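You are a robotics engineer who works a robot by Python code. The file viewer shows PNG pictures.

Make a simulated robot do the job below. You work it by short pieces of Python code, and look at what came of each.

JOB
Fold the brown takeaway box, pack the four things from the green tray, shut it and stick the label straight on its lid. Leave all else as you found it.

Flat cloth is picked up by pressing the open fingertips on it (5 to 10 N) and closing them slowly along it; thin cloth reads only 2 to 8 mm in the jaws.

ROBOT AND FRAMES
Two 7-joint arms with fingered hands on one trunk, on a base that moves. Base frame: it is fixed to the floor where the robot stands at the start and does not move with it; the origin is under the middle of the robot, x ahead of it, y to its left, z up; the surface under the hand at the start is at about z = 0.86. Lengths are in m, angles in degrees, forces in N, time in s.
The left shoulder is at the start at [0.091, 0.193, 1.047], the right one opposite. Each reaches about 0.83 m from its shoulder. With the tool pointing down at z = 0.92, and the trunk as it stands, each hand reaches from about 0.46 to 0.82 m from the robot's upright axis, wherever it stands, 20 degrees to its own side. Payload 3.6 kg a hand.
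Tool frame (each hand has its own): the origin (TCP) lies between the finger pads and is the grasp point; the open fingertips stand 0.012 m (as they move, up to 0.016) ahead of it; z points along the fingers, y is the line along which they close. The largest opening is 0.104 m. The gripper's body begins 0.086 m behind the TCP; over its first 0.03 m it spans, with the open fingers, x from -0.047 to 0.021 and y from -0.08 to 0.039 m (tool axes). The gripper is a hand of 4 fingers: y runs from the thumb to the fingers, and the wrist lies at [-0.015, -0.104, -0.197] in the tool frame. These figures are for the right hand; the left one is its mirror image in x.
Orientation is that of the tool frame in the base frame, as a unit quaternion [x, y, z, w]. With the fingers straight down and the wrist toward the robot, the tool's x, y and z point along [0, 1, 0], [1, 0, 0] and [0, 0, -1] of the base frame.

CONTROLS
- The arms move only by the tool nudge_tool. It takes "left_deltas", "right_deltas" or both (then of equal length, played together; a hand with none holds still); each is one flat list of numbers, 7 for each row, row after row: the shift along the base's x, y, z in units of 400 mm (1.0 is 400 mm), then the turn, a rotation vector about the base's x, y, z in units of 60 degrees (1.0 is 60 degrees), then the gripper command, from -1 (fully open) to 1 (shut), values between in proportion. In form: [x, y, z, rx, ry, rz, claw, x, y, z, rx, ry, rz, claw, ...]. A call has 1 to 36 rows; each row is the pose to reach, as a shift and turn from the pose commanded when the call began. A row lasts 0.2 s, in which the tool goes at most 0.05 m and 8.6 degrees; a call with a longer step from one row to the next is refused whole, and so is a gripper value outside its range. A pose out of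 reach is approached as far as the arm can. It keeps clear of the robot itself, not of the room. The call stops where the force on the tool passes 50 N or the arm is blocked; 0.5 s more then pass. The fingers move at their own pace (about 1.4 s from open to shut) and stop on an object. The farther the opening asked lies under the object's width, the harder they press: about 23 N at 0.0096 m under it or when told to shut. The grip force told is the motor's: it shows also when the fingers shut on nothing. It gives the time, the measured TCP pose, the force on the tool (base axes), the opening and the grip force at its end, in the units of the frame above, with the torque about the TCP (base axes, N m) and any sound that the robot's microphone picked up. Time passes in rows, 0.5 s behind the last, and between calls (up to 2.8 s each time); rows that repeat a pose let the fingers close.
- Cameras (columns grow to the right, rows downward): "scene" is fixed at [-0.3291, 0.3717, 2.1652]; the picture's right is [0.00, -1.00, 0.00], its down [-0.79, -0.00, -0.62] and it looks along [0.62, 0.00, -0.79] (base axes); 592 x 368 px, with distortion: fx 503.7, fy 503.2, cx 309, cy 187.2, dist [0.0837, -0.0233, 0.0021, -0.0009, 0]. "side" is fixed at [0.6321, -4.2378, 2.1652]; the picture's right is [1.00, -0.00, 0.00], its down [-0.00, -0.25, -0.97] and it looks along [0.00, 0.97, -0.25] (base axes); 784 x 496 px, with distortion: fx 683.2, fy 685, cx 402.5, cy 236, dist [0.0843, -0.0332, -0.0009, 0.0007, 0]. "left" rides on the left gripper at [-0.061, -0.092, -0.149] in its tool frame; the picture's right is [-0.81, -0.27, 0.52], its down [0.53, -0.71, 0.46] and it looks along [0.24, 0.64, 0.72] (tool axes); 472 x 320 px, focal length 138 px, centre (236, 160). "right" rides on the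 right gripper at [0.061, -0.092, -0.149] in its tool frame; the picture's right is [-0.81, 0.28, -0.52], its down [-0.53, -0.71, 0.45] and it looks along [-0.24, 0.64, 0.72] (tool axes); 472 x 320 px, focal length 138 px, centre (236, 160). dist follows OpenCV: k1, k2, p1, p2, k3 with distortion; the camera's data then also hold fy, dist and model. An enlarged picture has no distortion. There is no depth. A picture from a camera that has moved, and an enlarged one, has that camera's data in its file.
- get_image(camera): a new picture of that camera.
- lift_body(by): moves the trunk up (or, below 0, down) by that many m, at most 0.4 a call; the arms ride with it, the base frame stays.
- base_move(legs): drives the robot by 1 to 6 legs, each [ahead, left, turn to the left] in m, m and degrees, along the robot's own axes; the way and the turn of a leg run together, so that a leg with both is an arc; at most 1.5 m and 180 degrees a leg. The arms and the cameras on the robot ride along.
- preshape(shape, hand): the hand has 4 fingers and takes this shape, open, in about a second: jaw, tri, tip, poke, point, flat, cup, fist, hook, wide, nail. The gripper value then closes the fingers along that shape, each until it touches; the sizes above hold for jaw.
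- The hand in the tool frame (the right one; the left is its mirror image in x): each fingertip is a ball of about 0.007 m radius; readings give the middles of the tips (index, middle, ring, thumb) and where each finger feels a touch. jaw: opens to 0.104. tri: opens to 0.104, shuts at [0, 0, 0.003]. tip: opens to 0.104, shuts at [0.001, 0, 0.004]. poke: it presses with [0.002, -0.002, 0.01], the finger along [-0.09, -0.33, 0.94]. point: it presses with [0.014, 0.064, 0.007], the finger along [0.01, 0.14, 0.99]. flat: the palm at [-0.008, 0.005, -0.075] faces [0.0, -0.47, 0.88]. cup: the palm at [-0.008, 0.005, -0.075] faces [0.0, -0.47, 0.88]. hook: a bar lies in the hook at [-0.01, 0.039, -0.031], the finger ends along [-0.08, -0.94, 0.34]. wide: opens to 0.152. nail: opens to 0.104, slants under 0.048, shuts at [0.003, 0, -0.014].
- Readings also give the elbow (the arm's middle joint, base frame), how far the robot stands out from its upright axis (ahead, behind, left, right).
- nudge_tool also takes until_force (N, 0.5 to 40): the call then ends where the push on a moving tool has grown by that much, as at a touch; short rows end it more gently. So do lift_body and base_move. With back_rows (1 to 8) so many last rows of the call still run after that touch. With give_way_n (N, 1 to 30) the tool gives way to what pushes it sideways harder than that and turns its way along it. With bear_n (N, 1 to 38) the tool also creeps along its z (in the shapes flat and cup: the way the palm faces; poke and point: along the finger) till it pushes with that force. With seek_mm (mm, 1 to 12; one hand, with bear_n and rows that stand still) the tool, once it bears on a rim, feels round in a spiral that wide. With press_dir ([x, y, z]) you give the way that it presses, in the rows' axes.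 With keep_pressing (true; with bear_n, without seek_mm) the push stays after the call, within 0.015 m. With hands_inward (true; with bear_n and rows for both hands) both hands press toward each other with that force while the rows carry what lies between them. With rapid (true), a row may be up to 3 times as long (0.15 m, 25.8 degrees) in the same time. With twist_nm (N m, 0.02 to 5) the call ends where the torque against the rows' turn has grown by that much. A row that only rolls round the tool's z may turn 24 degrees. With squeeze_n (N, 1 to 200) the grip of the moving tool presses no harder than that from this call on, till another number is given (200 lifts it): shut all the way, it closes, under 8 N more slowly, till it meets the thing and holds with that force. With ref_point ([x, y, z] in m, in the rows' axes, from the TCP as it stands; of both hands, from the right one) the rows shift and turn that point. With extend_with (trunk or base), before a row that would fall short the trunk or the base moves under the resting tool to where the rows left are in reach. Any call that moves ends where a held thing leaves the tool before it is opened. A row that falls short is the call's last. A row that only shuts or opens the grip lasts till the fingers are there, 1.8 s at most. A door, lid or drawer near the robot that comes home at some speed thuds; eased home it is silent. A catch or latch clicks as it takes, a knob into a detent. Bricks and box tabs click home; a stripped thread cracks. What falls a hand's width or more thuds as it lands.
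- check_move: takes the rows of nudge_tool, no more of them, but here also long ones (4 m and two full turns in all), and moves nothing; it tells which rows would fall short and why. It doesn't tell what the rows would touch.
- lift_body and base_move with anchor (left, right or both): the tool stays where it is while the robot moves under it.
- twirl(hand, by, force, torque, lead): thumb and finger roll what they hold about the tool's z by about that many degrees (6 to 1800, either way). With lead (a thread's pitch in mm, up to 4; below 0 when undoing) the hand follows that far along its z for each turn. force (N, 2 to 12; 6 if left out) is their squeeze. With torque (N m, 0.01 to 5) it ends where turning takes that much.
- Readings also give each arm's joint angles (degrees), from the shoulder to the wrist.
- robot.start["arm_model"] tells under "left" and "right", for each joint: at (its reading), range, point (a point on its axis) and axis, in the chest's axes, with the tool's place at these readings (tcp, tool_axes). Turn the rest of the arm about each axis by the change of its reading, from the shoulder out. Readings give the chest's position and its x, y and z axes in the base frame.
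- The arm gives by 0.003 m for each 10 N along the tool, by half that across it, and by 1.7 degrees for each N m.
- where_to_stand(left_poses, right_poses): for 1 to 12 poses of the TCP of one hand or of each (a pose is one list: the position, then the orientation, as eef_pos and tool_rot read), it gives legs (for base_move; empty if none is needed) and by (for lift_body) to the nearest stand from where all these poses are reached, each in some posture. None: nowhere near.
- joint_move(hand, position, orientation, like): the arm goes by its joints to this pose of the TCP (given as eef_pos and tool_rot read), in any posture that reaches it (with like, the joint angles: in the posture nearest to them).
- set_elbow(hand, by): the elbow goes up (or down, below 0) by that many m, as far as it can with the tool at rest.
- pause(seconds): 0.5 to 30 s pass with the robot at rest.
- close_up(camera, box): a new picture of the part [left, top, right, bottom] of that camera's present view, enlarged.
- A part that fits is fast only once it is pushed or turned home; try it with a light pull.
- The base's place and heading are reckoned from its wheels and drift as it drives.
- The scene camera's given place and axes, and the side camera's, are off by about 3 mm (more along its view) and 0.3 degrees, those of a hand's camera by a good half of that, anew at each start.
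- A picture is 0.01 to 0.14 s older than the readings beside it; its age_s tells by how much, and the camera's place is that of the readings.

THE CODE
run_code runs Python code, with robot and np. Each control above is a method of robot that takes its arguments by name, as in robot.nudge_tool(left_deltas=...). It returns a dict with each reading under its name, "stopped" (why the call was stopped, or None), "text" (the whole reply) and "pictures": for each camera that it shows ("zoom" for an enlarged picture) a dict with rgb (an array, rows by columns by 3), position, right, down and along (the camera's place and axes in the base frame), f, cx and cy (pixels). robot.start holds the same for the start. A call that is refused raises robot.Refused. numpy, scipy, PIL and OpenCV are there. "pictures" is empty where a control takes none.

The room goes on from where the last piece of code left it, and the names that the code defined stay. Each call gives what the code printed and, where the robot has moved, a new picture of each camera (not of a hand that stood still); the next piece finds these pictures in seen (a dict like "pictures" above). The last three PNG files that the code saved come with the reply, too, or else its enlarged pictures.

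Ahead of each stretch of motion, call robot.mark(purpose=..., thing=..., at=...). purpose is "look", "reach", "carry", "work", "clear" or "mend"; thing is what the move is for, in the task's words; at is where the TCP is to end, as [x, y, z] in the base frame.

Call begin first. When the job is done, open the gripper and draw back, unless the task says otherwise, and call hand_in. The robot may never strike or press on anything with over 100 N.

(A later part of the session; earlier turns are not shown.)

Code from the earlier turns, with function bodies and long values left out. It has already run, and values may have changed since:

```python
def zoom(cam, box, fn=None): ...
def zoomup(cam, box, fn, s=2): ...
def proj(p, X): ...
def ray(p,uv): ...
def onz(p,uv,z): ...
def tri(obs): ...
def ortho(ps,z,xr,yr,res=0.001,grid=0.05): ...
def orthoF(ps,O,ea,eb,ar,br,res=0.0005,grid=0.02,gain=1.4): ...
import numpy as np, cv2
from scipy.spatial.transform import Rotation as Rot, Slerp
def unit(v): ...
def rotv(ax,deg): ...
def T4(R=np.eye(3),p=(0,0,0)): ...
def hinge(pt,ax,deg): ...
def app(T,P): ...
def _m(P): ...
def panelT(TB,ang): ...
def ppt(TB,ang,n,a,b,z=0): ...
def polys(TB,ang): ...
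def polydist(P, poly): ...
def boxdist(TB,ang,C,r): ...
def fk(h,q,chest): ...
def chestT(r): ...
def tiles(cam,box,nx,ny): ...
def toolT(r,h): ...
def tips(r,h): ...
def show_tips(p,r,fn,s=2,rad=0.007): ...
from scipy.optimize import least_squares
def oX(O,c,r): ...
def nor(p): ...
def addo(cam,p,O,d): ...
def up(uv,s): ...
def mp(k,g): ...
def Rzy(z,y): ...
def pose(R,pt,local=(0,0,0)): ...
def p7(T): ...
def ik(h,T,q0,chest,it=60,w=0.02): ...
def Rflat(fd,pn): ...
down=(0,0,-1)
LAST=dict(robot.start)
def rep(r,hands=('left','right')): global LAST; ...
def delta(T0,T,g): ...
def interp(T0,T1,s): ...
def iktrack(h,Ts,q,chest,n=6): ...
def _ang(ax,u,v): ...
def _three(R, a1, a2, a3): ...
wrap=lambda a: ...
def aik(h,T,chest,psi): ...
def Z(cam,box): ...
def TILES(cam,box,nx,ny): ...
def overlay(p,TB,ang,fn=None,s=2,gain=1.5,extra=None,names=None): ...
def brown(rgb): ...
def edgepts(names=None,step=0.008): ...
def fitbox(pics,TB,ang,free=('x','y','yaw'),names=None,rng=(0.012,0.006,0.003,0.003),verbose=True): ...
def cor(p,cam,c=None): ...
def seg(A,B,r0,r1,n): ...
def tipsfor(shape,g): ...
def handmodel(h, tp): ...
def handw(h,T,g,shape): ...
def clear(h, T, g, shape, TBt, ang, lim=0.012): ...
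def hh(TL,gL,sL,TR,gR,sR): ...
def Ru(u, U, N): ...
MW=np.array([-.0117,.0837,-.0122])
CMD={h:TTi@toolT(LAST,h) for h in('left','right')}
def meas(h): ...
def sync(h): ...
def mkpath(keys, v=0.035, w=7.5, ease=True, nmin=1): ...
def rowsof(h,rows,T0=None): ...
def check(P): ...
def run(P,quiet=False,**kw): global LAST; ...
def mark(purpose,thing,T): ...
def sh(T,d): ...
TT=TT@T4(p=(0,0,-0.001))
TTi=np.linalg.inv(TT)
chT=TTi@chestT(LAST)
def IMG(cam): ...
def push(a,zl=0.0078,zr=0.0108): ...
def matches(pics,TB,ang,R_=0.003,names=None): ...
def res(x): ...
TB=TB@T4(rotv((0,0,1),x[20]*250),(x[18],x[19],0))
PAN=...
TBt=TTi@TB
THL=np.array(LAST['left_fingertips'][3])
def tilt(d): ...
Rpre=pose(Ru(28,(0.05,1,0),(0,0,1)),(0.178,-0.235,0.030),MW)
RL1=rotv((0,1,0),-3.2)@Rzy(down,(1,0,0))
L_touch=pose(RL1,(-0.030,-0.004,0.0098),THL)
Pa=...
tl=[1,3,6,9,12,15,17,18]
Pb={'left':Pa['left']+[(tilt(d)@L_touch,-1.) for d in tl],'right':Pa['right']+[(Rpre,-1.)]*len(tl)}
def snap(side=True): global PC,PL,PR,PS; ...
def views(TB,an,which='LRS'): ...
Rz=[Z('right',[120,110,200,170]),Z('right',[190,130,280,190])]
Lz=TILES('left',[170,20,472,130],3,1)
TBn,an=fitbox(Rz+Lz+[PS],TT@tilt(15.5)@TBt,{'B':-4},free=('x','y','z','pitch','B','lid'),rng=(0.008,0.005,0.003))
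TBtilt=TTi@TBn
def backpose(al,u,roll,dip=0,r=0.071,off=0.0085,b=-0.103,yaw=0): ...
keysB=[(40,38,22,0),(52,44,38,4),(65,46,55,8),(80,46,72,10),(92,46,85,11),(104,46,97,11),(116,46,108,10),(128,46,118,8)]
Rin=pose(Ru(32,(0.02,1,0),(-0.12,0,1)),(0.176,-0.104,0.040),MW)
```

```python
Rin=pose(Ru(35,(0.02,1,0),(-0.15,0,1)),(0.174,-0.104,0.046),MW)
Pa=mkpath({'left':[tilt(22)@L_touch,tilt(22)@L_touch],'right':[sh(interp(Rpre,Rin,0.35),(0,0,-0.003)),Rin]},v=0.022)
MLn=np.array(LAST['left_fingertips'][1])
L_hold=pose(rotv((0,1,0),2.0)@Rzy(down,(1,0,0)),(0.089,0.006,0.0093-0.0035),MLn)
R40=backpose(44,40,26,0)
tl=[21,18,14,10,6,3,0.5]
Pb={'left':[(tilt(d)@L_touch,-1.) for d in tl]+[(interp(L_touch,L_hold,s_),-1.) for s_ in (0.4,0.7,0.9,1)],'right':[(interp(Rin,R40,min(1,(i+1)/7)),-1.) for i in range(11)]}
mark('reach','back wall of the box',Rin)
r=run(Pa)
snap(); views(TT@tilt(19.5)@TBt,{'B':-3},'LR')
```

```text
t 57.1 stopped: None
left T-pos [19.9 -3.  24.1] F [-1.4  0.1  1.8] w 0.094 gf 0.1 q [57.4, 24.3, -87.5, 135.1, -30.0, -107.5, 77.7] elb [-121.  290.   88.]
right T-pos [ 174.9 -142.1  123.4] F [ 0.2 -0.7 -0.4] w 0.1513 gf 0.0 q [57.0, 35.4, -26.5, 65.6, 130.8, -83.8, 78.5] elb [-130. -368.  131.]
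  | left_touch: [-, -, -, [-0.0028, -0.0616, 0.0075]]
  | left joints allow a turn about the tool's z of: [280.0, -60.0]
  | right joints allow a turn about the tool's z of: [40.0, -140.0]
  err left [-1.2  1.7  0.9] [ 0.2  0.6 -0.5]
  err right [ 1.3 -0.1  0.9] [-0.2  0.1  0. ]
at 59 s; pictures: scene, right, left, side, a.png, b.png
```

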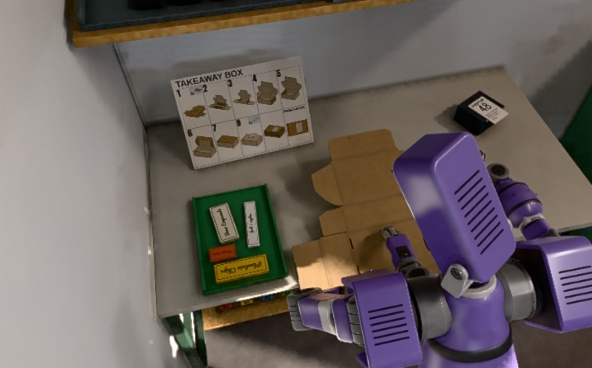

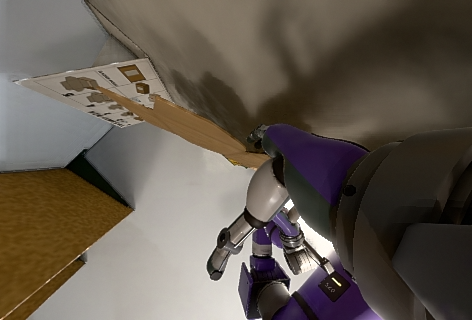

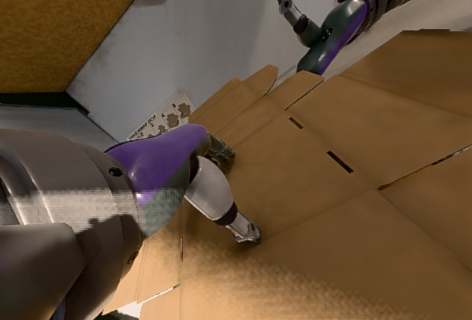

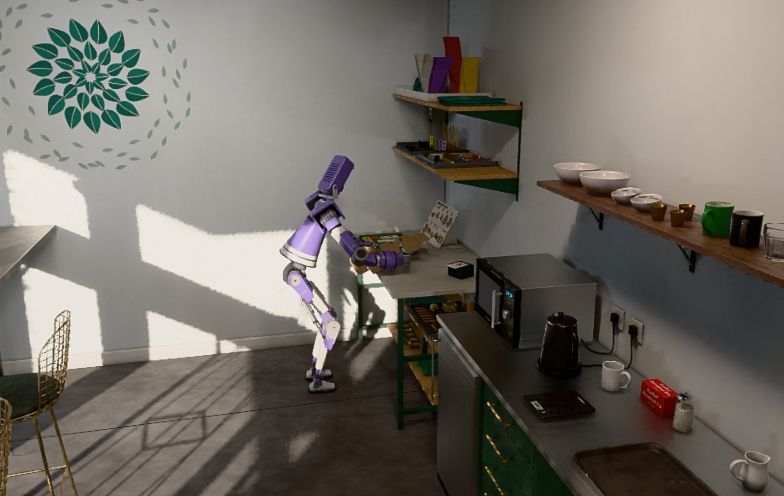

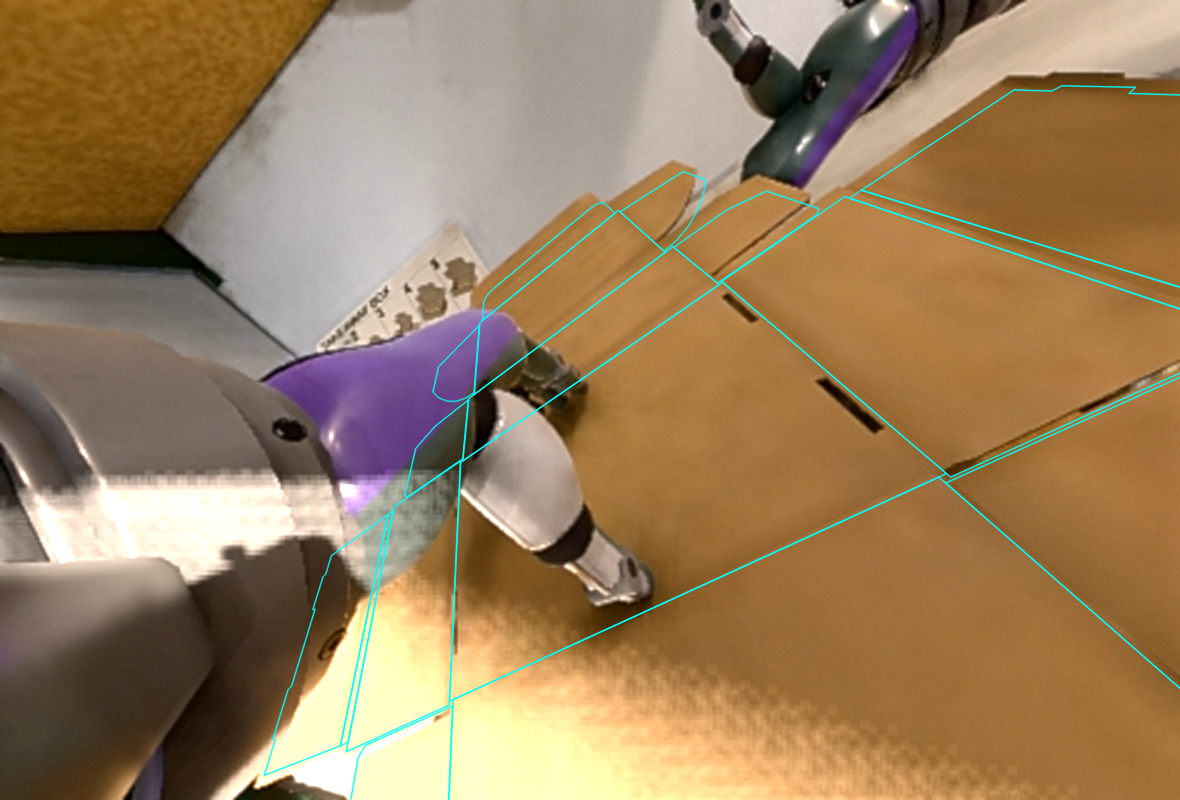

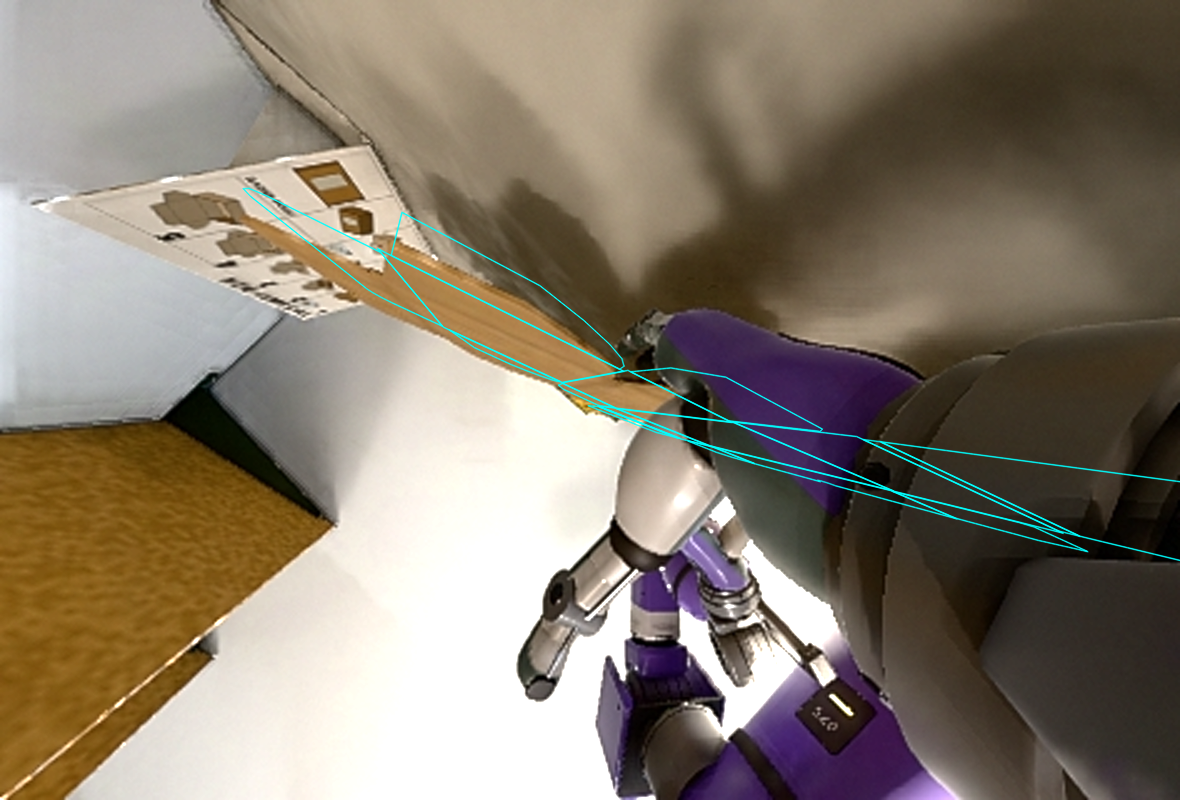

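```python
mark('work','back wall: fold up',backpose(104,46,97,11))
r=run(Pb); print(r['left_ft_torque'],r['right_ft_torque'],r['right_fingertips'])
snap(); views(TB,{'B':44})
```

```text
t 62.2 stopped: None
left T-pos [31.  -4.6 17.9] F [-2.8 -0.4 12. ] w 0.0985 gf 0.2 q [56.7, 19.0, -63.8, 130.4, 4.0, -111.4, 67.2] elb [-111.  264.   86.]
right T-pos [ 148.8 -149.9  113. ] F [ 1.7  1.2 -7.2] w 0.1519 gf 0.1 q [56.0, 31.9, -23.0, 59.4, 130.9, -91.4, 57.5] elb [-129. -351.  121.]
  | left_touch: [-, [0.0072, 0.0624, 0.0123], -, -]
  | right_touch: [-, [-0.0131, 0.0796, -0.0103], [-0.0301, 0.0816, -0.0139], -]
  | left joints allow a turn about the tool's z of: [260.0, 0.0]
  | right joints allow a turn about the tool's z of: [40.0, -110.0]
  err left [0.4 1.5 6.2] [ 0.  -1.3 -0.2]
  err right [-0.5 -1.  -1. ] [-0.1  0.2 -0.1]
[0.25, -0.71, 0.03] [-0.24, -0.02, -0.04] [[0.0078, 0.0811, -0.0131], [-0.0122, 0.0828, -0.0128], [-0.028, 0.084, -0.0175], [0.0002, -0.0838, -0.0153]]
at 62 s; pictures: scene, right, left, side, a.png, b.png, c.png
```

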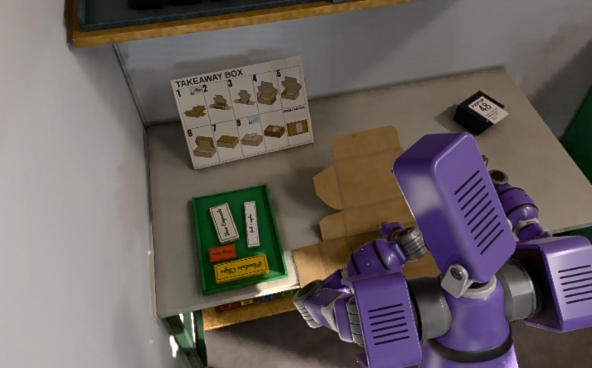

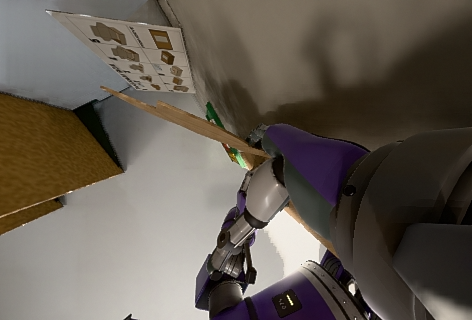

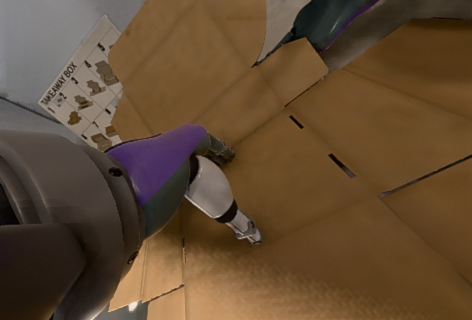

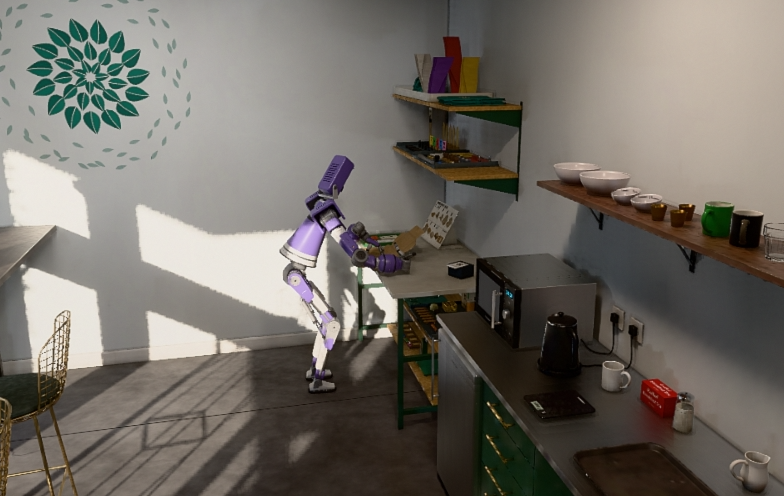

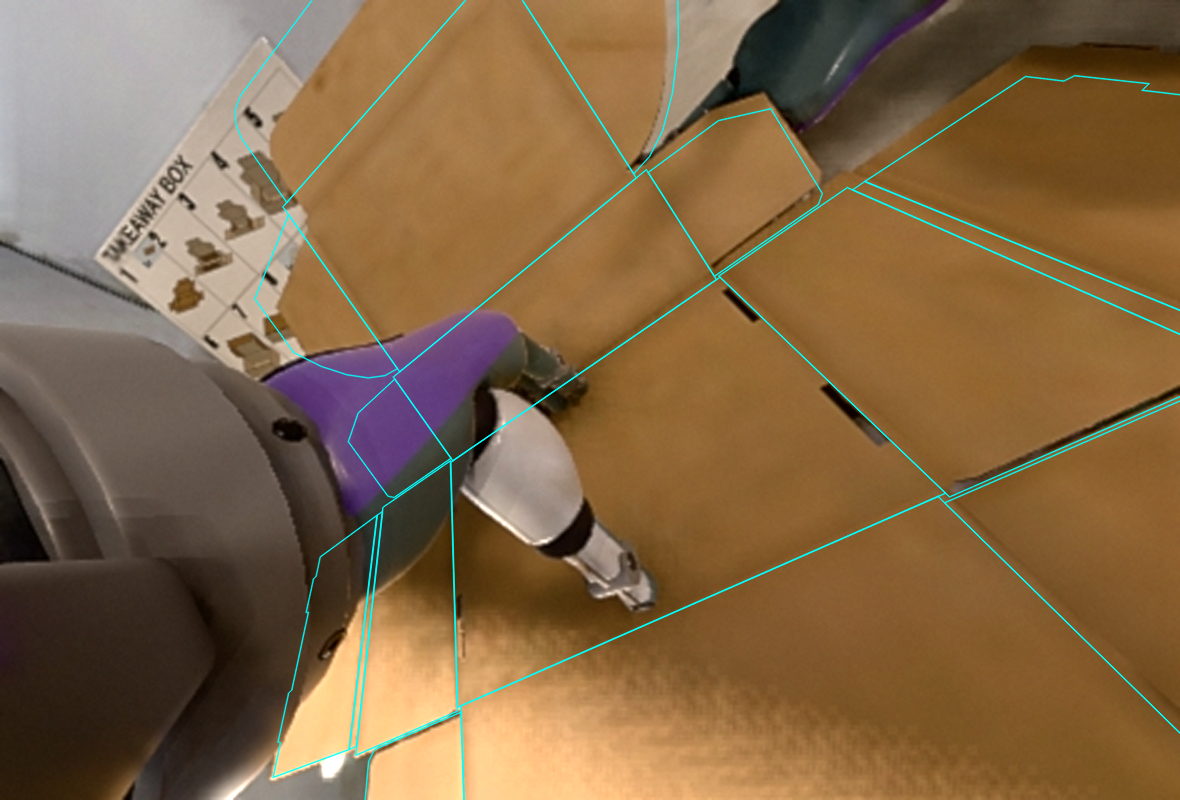

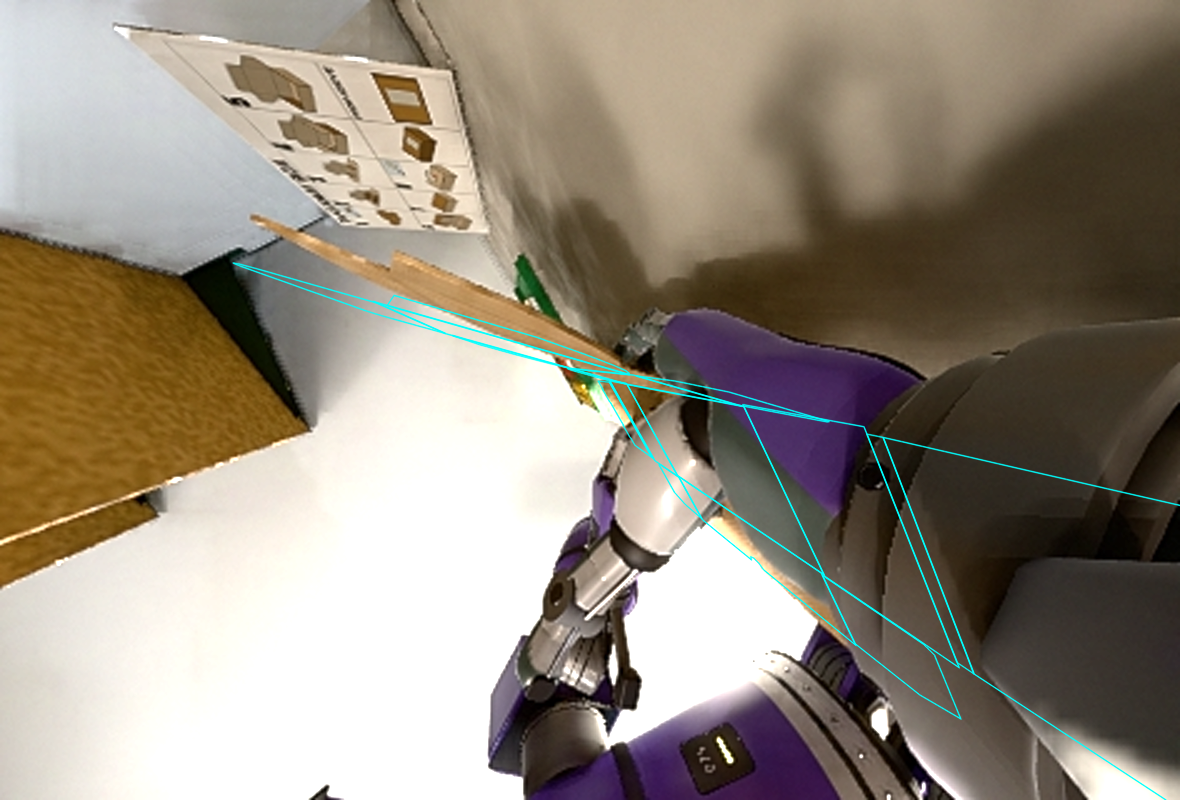

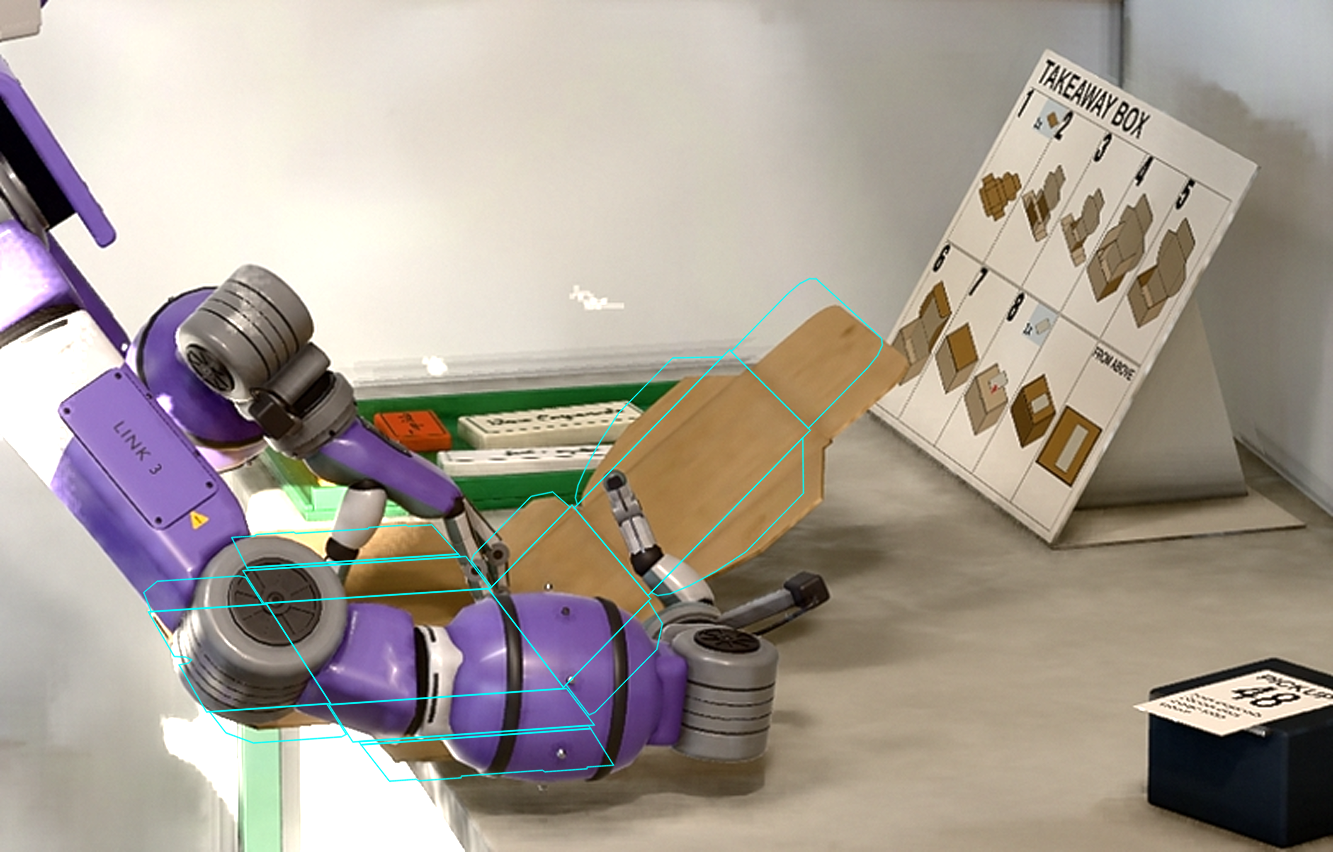

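```python
L_hold2=sh(L_hold,(0,0,-0.003))
ks=[backpose(46,41,29,1),backpose(54,44,40,4),backpose(65,46,55,8),backpose(80,46,72,10),backpose(92,46,85,11),backpose(102,46,95,11)]
P=mkpath({'left':[L_hold2]*6,'right':ks},v=0.012,w=5.5); check(P)
print(clear('left',sh(L_hold2,(0,0,0.007)),-1,'jaw',TBt,{'B':103},0.012))
r=run(P); print(r['left_ft_torque'],r['right_ft_torque'],r['right_fingertips'])
snap(); views(TB,{'B':100})
```

```text
14 rows: ['every row is in reach']
B:mid-4 B:prox-4 base:tip0+1 base:tip1+1 TABLE:tip1+3 lid:prox+4 base:tip2+5 base:tht+7 B:tip1+8 B:tip2+8 B:tip0+10 F:tht+11
t 65.5 stopped: None
left T-pos [31.  -5.9 14.5] F [-5.  -0.5 11.1] w 0.0984 gf 0.1 q [56.3, 19.2, -64.1, 130.1, 3.9, -110.7, 67.3] elb [-113.  268.   86.]
right T-pos [  36.6 -153.    90.6] F [ 2.2 -0.2  1. ] w 0.152 gf 0.0 q [41.9, 38.1, -12.4, 87.1, 118.6, -90.6, 2.9] elb [-190. -383.  109.]
  | left_touch: [-, [0.0095, 0.0617, 0.0112], -, -]
  | right_touch: [[0.0055, 0.0776, -0.0102], [-0.0109, 0.0805, -0.01], -, -]
  | left joints allow a turn about the tool's z of: [260.0, -10.0]
  | right joints allow a turn about the tool's z of: [150.0, -60.0]
  err left [0.5 0.2 5.8] [ 0.  -1.3 -0.3]
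  err right [-0.6 -1.7  3.3] [ 0.  -0.3 -0.3]
[0.25, -0.61, 0.01] [0.02, -0.02, -0.2] [[0.0061, 0.083, -0.0145], [-0.0109, 0.0822, -0.0133], [-0.0268, 0.0827, -0.0173], [0.0002, -0.0838, -0.0153]]
at 65 s; pictures: scene, right, left, side, a.png, b.png, c.png
```

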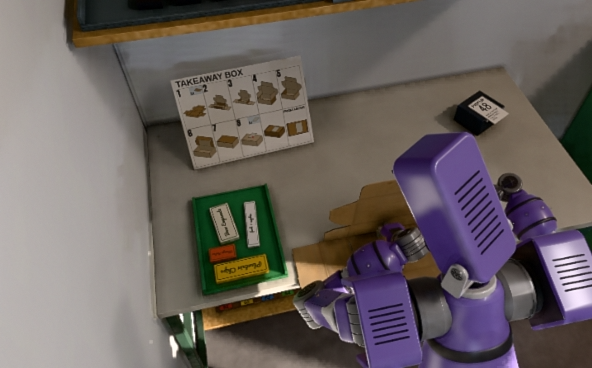

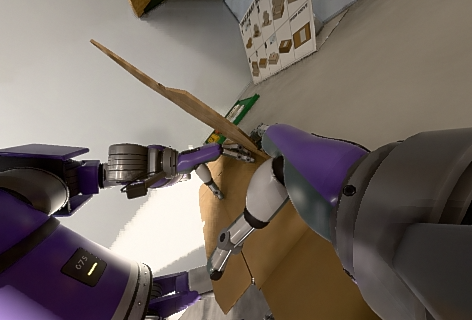

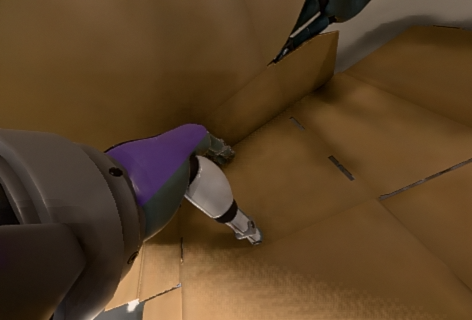

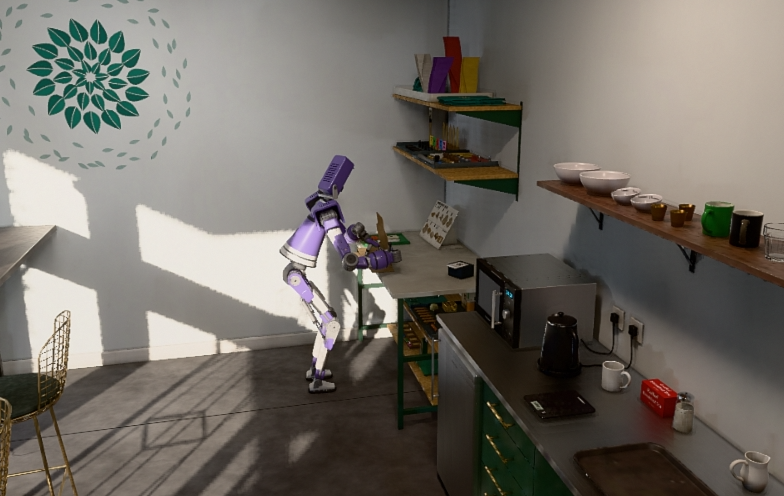

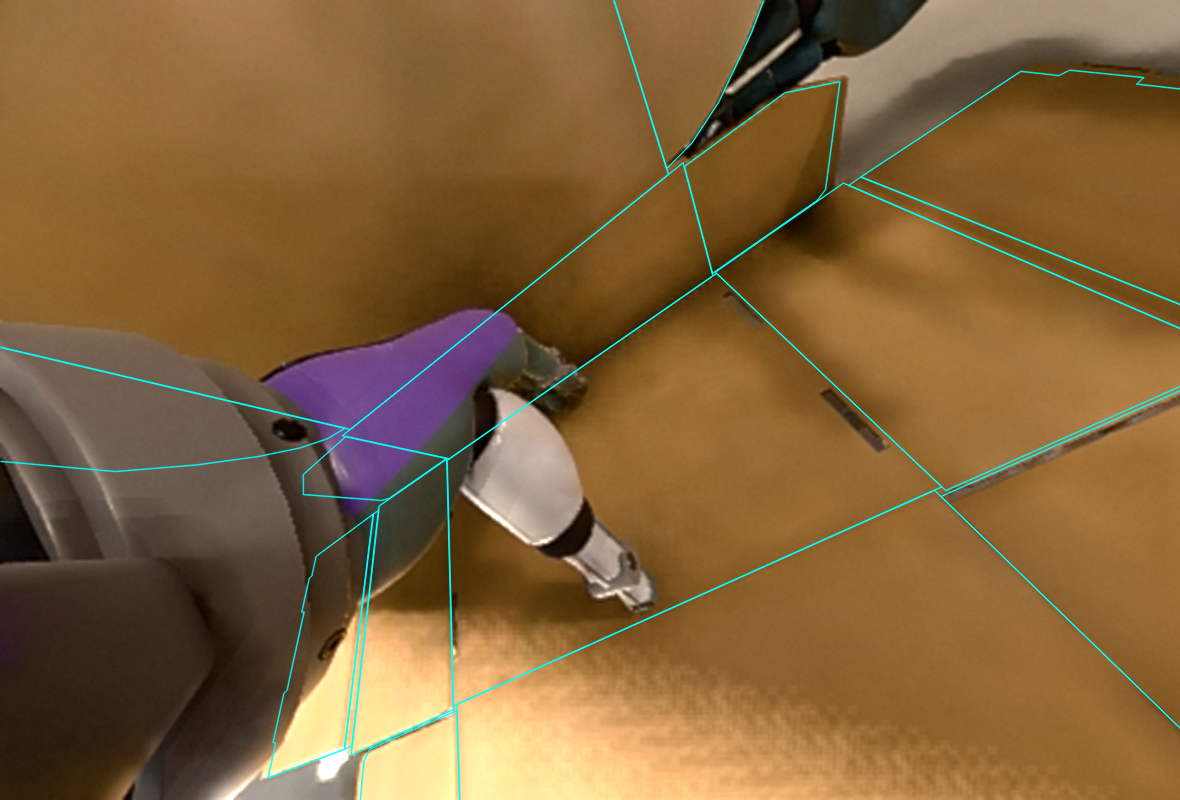

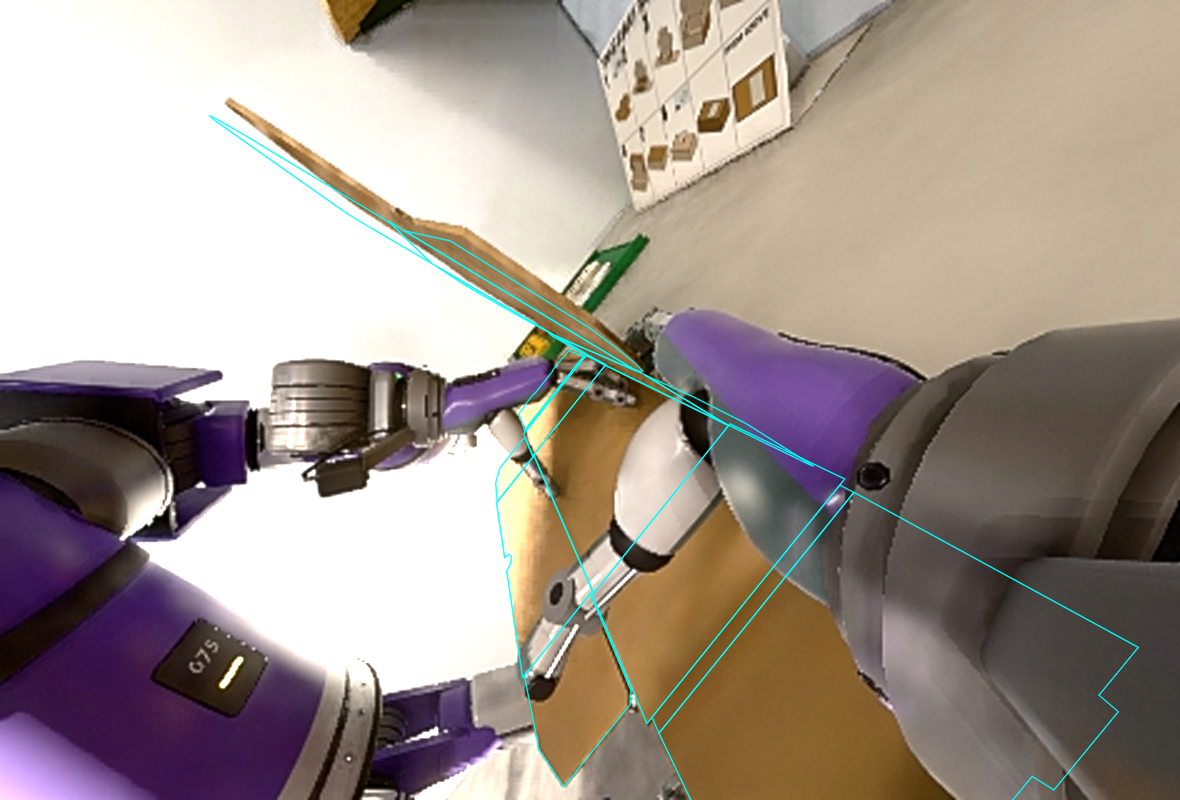

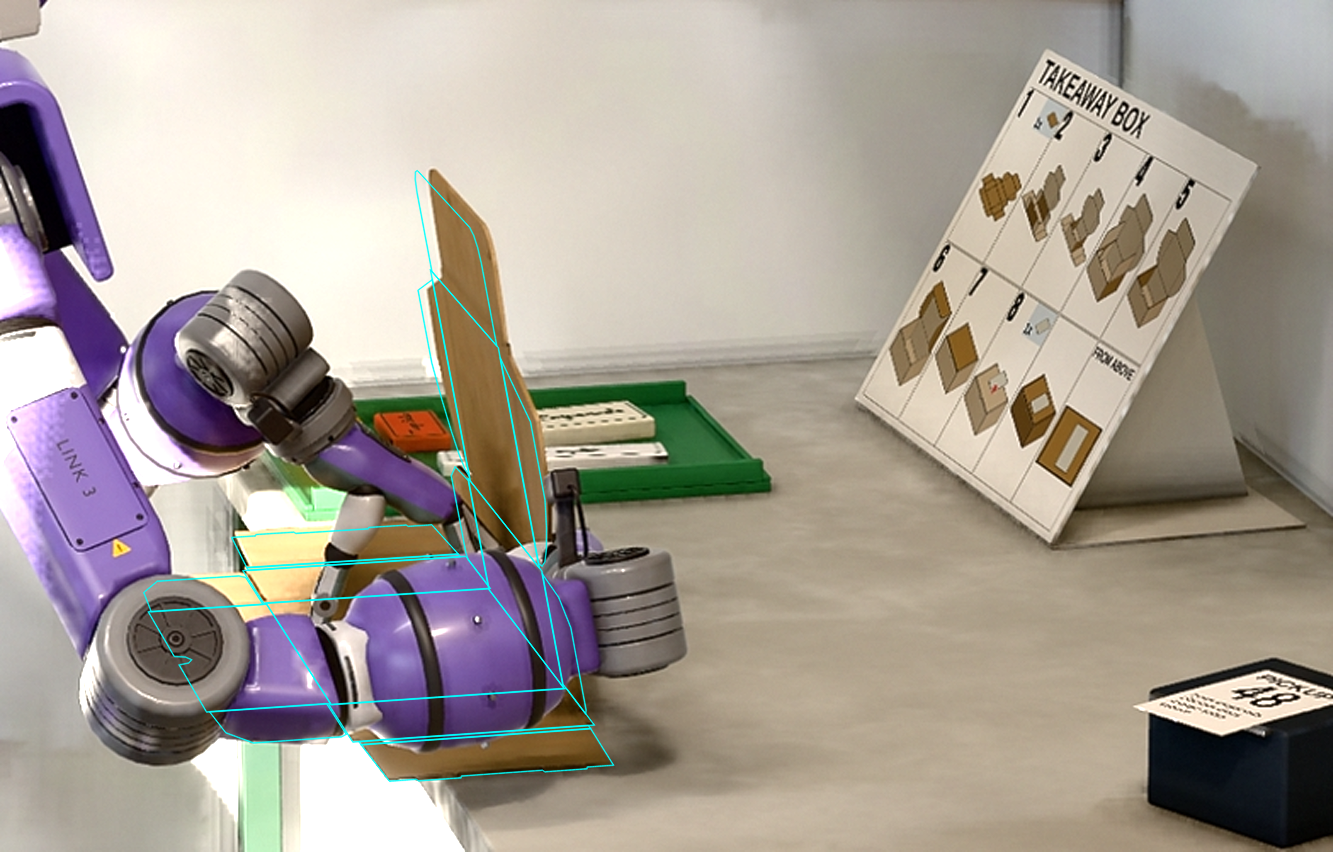

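```python
P=mkpath({'right':[backpose(90,46,85,11),backpose(72,46,70,10)]},v=0.012,w=6)
r=run(P); print(r['left_wrist_force'],r['right_ft_torque'])
snap(); Rz=TILES('right',[60,20,280,200],2,2)
TBn,an=fitbox(Rz+[PS],TB,{'B':80},free=('B','lid'),names=['lid','lF','lL','lR'],rng=(0.03,0.02,0.01,0.005)); print(an)
views(TB,an)
```

```text
t 67.2 stopped: None
right T-pos [  86.9 -152.8  109.4] F [ 1.3 -0.2 -0.1] w 0.1517 gf 0.1 q [55.6, 33.5, -20.2, 67.5, 122.3, -99.2, 21.0] elb [-130. -358.  129.]
  | left_touch: [-, [0.0105, 0.0615, 0.011], -, -]
  | right_touch: [-, [-0.012, 0.0788, -0.0087], -, -]
  | right joints allow a turn about the tool's z of: [80.0, -60.0]
  err right [-0.3  0.1  1.3] [ 0.1 -0.2 -0. ]
[-4.4, -1.2, 10.7] [0.02, -0.09, -0.08]
n 68 med 0.56 {'B': np.float64(-7.71), 'lid': np.float64(-1.25)} {np.str_('lL'): 23, np.str_('lR'): 19, np.str_('lF'): 11, np.str_('lid'): 15}
{'B': np.float64(72.2889612058406), 'lid': np.float64(-1.2535823374160422)}
at 67 s; pictures: scene, right, side, a.png, b.png, c.png
```

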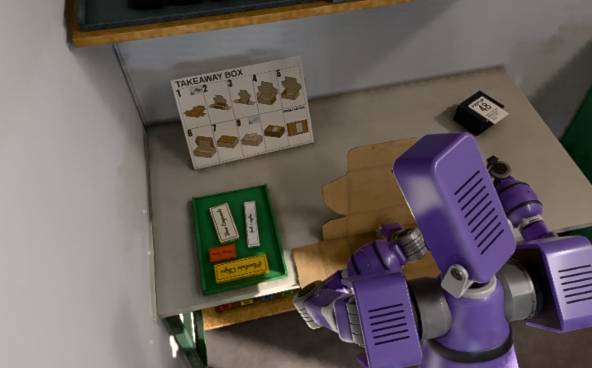

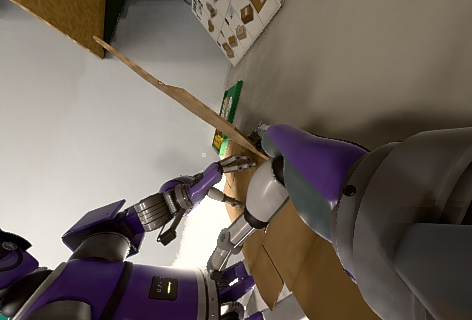

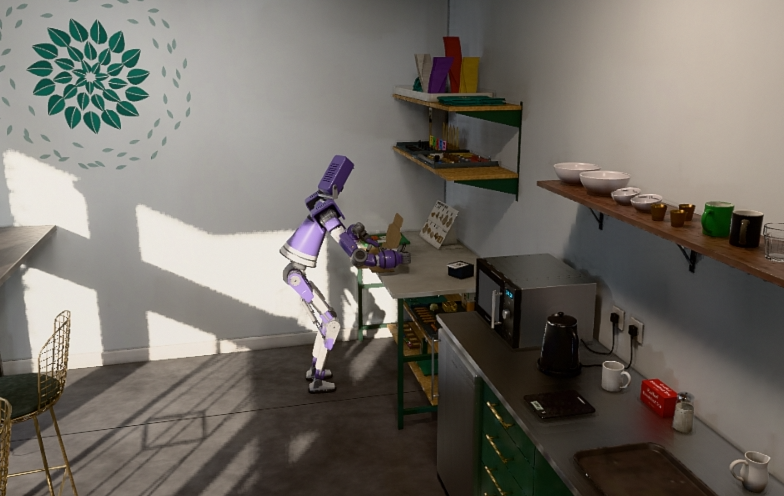

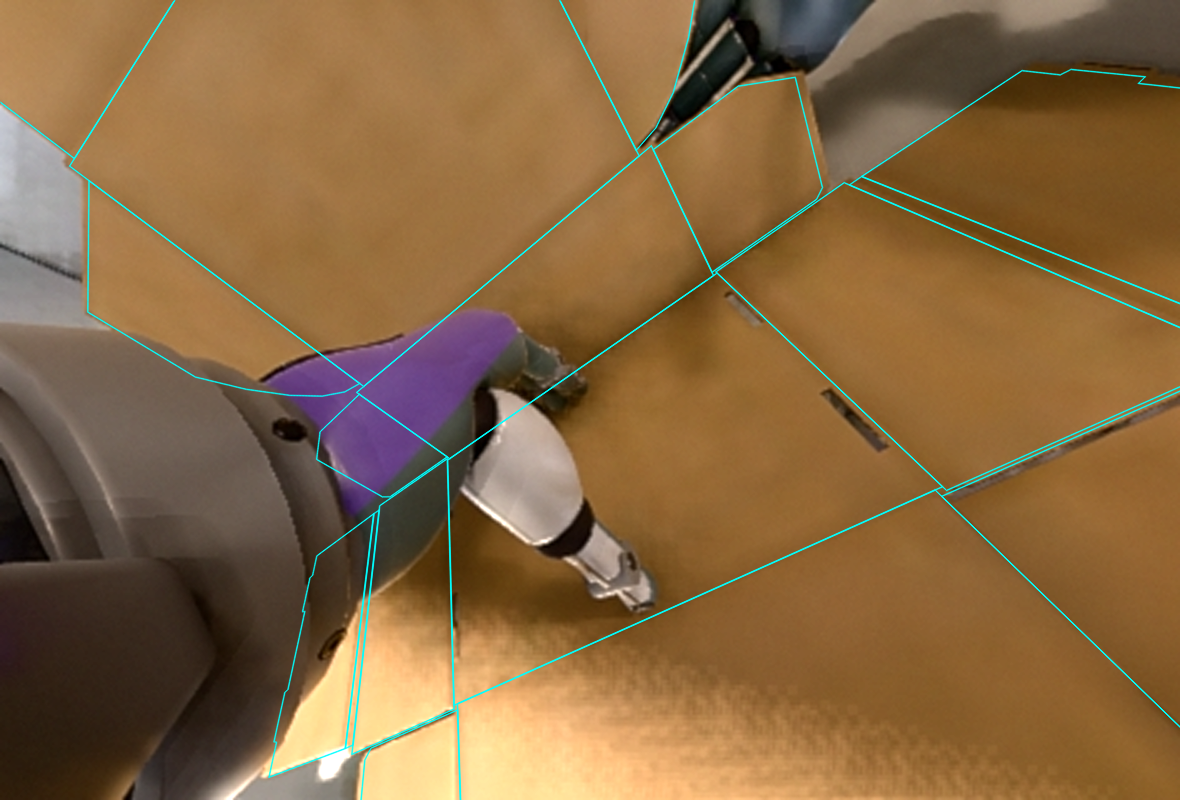

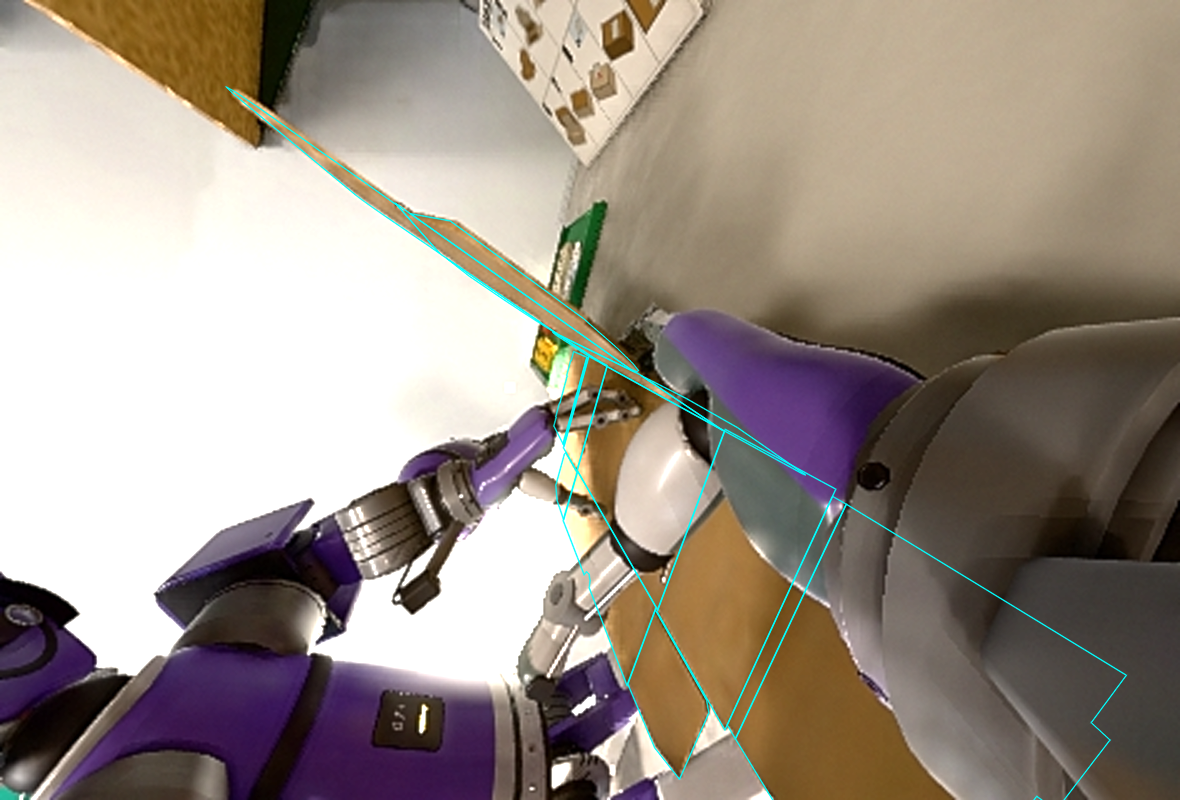

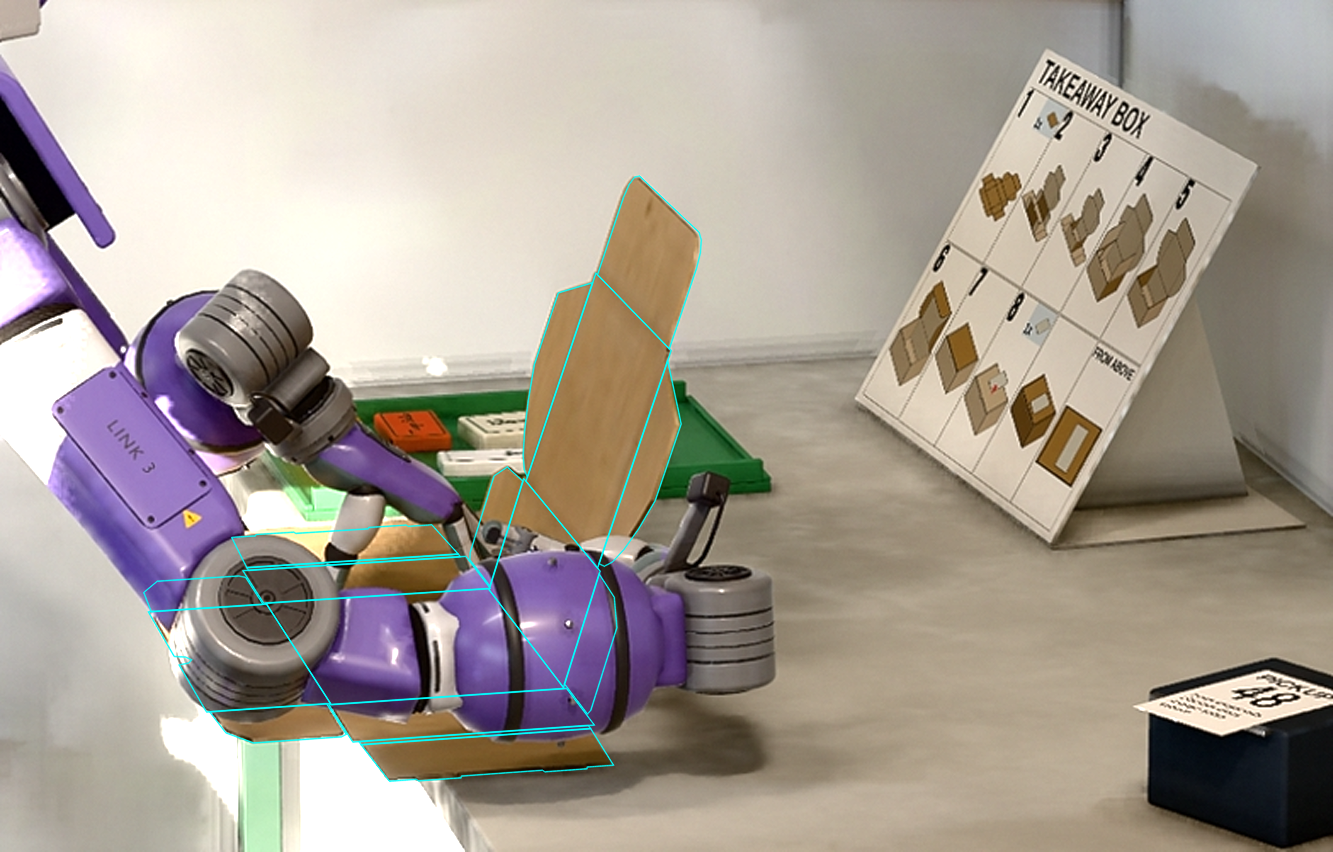

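```python
def tipsfor(shape,g):
    o=(1-g)/2
    if shape=='wide':
        yf=0.007+0.076*o; yt=-0.008-0.0758*o; zf=np.interp(yf,[.007,.033,.059,.083],[.004,.008,.0038,-.0134]); zt=np.interp(-yt,[.008,.033,.059,.084],[.003,.006,.002,-.0153])
    else:
        yf=0.007+0.0525*o; yt=-0.008-0.051*o; zf=np.interp(yf,[.007,.033,.06],[.004,.008,.0038]); zt=np.interp(-yt,[.008,.033,.059],[.003,.006,.002])
    return np.array([[.006,yf,zf-.0005],[-.011,yf,zf],[-.028,yf,zf-.004],[0.0,yt,zt]])
def tabled(C,r): return np.where(C[:,0]>0,C[:,2],np.hypot(C[:,0],np.clip(C[:,2],0,None)+np.clip(-0.035-C[:,2],0,None)))-r
def optpose(h,T0,g,shape,TBt,ang,tip,target,allow,margin=0.006,wrot=0.02,Tref=None,other=None,wt=(1,1,1),tm=0.012):
    S,Lb=handmodel(h,tipsfor(shape,g)); tp=tipsfor(shape,g)[tip].copy()
    if h=='left': tp[0]*=-1
    Ts=panelT(TBt,ang); inv={n:np.linalg.inv(Ts[n]) for n in Ts}; PP={n:np.array(PAN[n][3])/1e3 for n in PAN}
    istip=np.array([l.startswith('tip') or l=='tht' for l in Lb]); Tref=T0 if Tref is None else Tref
    def mk(x):
        R=Rot.from_rotvec(x[3:]).as_matrix()@T0[:3,:3]; return pose(R,app(T0,tp)+x[:3],tp)
    def f(x):
        T=mk(x); C=app(T,S[:,:3]); r=[(app(T,tp)-target)*np.array(wt)*3,wrot*Rot.from_matrix(T[:3,:3]@Tref[:3,:3].T).as_rotvec()]
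        for n in PAN:
            d=polydist(app(inv[n],C),PP[n])-S[:,3]-0.001; m=np.where(istip&(n in allow),0.0,margin)
            r.append(np.clip(m-d,0,None))
        r.append(2*np.clip(np.where(istip,0.002,tm)-tabled(C,S[:,3]),0,None))
        if other is not None:
            d=(np.linalg.norm(C[:,None]-other[0][None],axis=-1)-S[:,3:4]-other[1][None]).min(1); r.append(np.clip(0.015-d,0,None))
        return np.concatenate(r)
    s=least_squares(f,np.zeros(6),x_scale=[.01,.01,.01,.1,.1,.1],max_nfev=40); return mk(s.x)
def backtarget(al,r=0.074,off=0.0085,b=-0.103):
    a=np.radians(al); return app(TBt,[0.077+r*np.cos(a)+off*np.sin(a),b,r*np.sin(a)-off*np.cos(a)])
KB={}; T=backpose(102,46,95,11)
for al in (110,120,130,140,150):
    T0=pose(rotv((0,1,0),-4)@T[:3,:3],backtarget(al),MW)
    T=optpose('right',T0,-1,'wide',TBt,{'B':al},1,backtarget(al),['B','lid'],margin=0.004); KB[al]=T
    print(al,clear('right',T,-1,'wide',TBt,{'B':al},0.006),'wr',app(T,[-.015,-.104,-.197]).round(3),(app(T,MW)-backtarget(al)).round(4),np.degrees(Rot.from_matrix(T[:3,:3]@backpose(102,46,95,11)[:3,:3].T).as_rotvec()).round())
for q,e,pts in iktrack('right',list(KB.values()),LAST['right_joint angles'],chT): print(q.round(),round(e,4),pts[3])
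```

```text
110 B:tip2+0 B:tip1+1 lid:tip1+3 BR:tip2+4 lid:tip0+4 BR:palm+5 wr [ 0.085 -0.362  0.118] [-0.0002  0.0012 -0.001 ] [ 0. -4.  0.]
120 B:tip2-1 B:tip1+1 lid:tip1+3 BR:tip2+4 BR:palm+5 lid:tip0+5 wr [ 0.073 -0.363  0.111] [-0.      0.0012 -0.0009] [  0. -10.   1.]
130 B:tip2-1 B:tip1+1 BR:tip2+3 lid:tip1+3 BR:palm+6 lid:tip0+6 wr [ 0.063 -0.363  0.102] [ 0.0001  0.0012 -0.0009] [  1. -18.   3.]
140 B:tip2-2 B:tip1+1 BR:tip2+3 lid:tip1+3 wr [ 0.054 -0.363  0.094] [ 0.0002  0.0012 -0.0008] [  1. -26.   4.]
150 B:tip2-2 B:tip1+1 BR:tip2+3 lid:tip1+3 iR:tht+4 wr [ 0.046 -0.361  0.097] [ 0.0003  0.0012 -0.0008] [ -2. -34.   6.]
[ 38.  38. -10.  90. 118. -90.  -0.] 0.0 [-0.2035 -0.3828  0.1041]
[ 35.  38.  -9.  92. 117. -90.  -7.] 0.0001 [-0.2159 -0.3826  0.0999]
[ 33.  37.  -7.  93. 115. -90. -16.] 0.0001 [-0.226  -0.3808  0.0958]
[ 31.  37.  -6.  94. 113. -90. -25.] 0.0001 [-0.2347 -0.3783  0.0919]
[ 29.  37.  -5.  96. 110. -89. -32.] 0.0001 [-0.2431 -0.3805  0.0919]
at 67 s; pictures: none, as the robot has not moved
```

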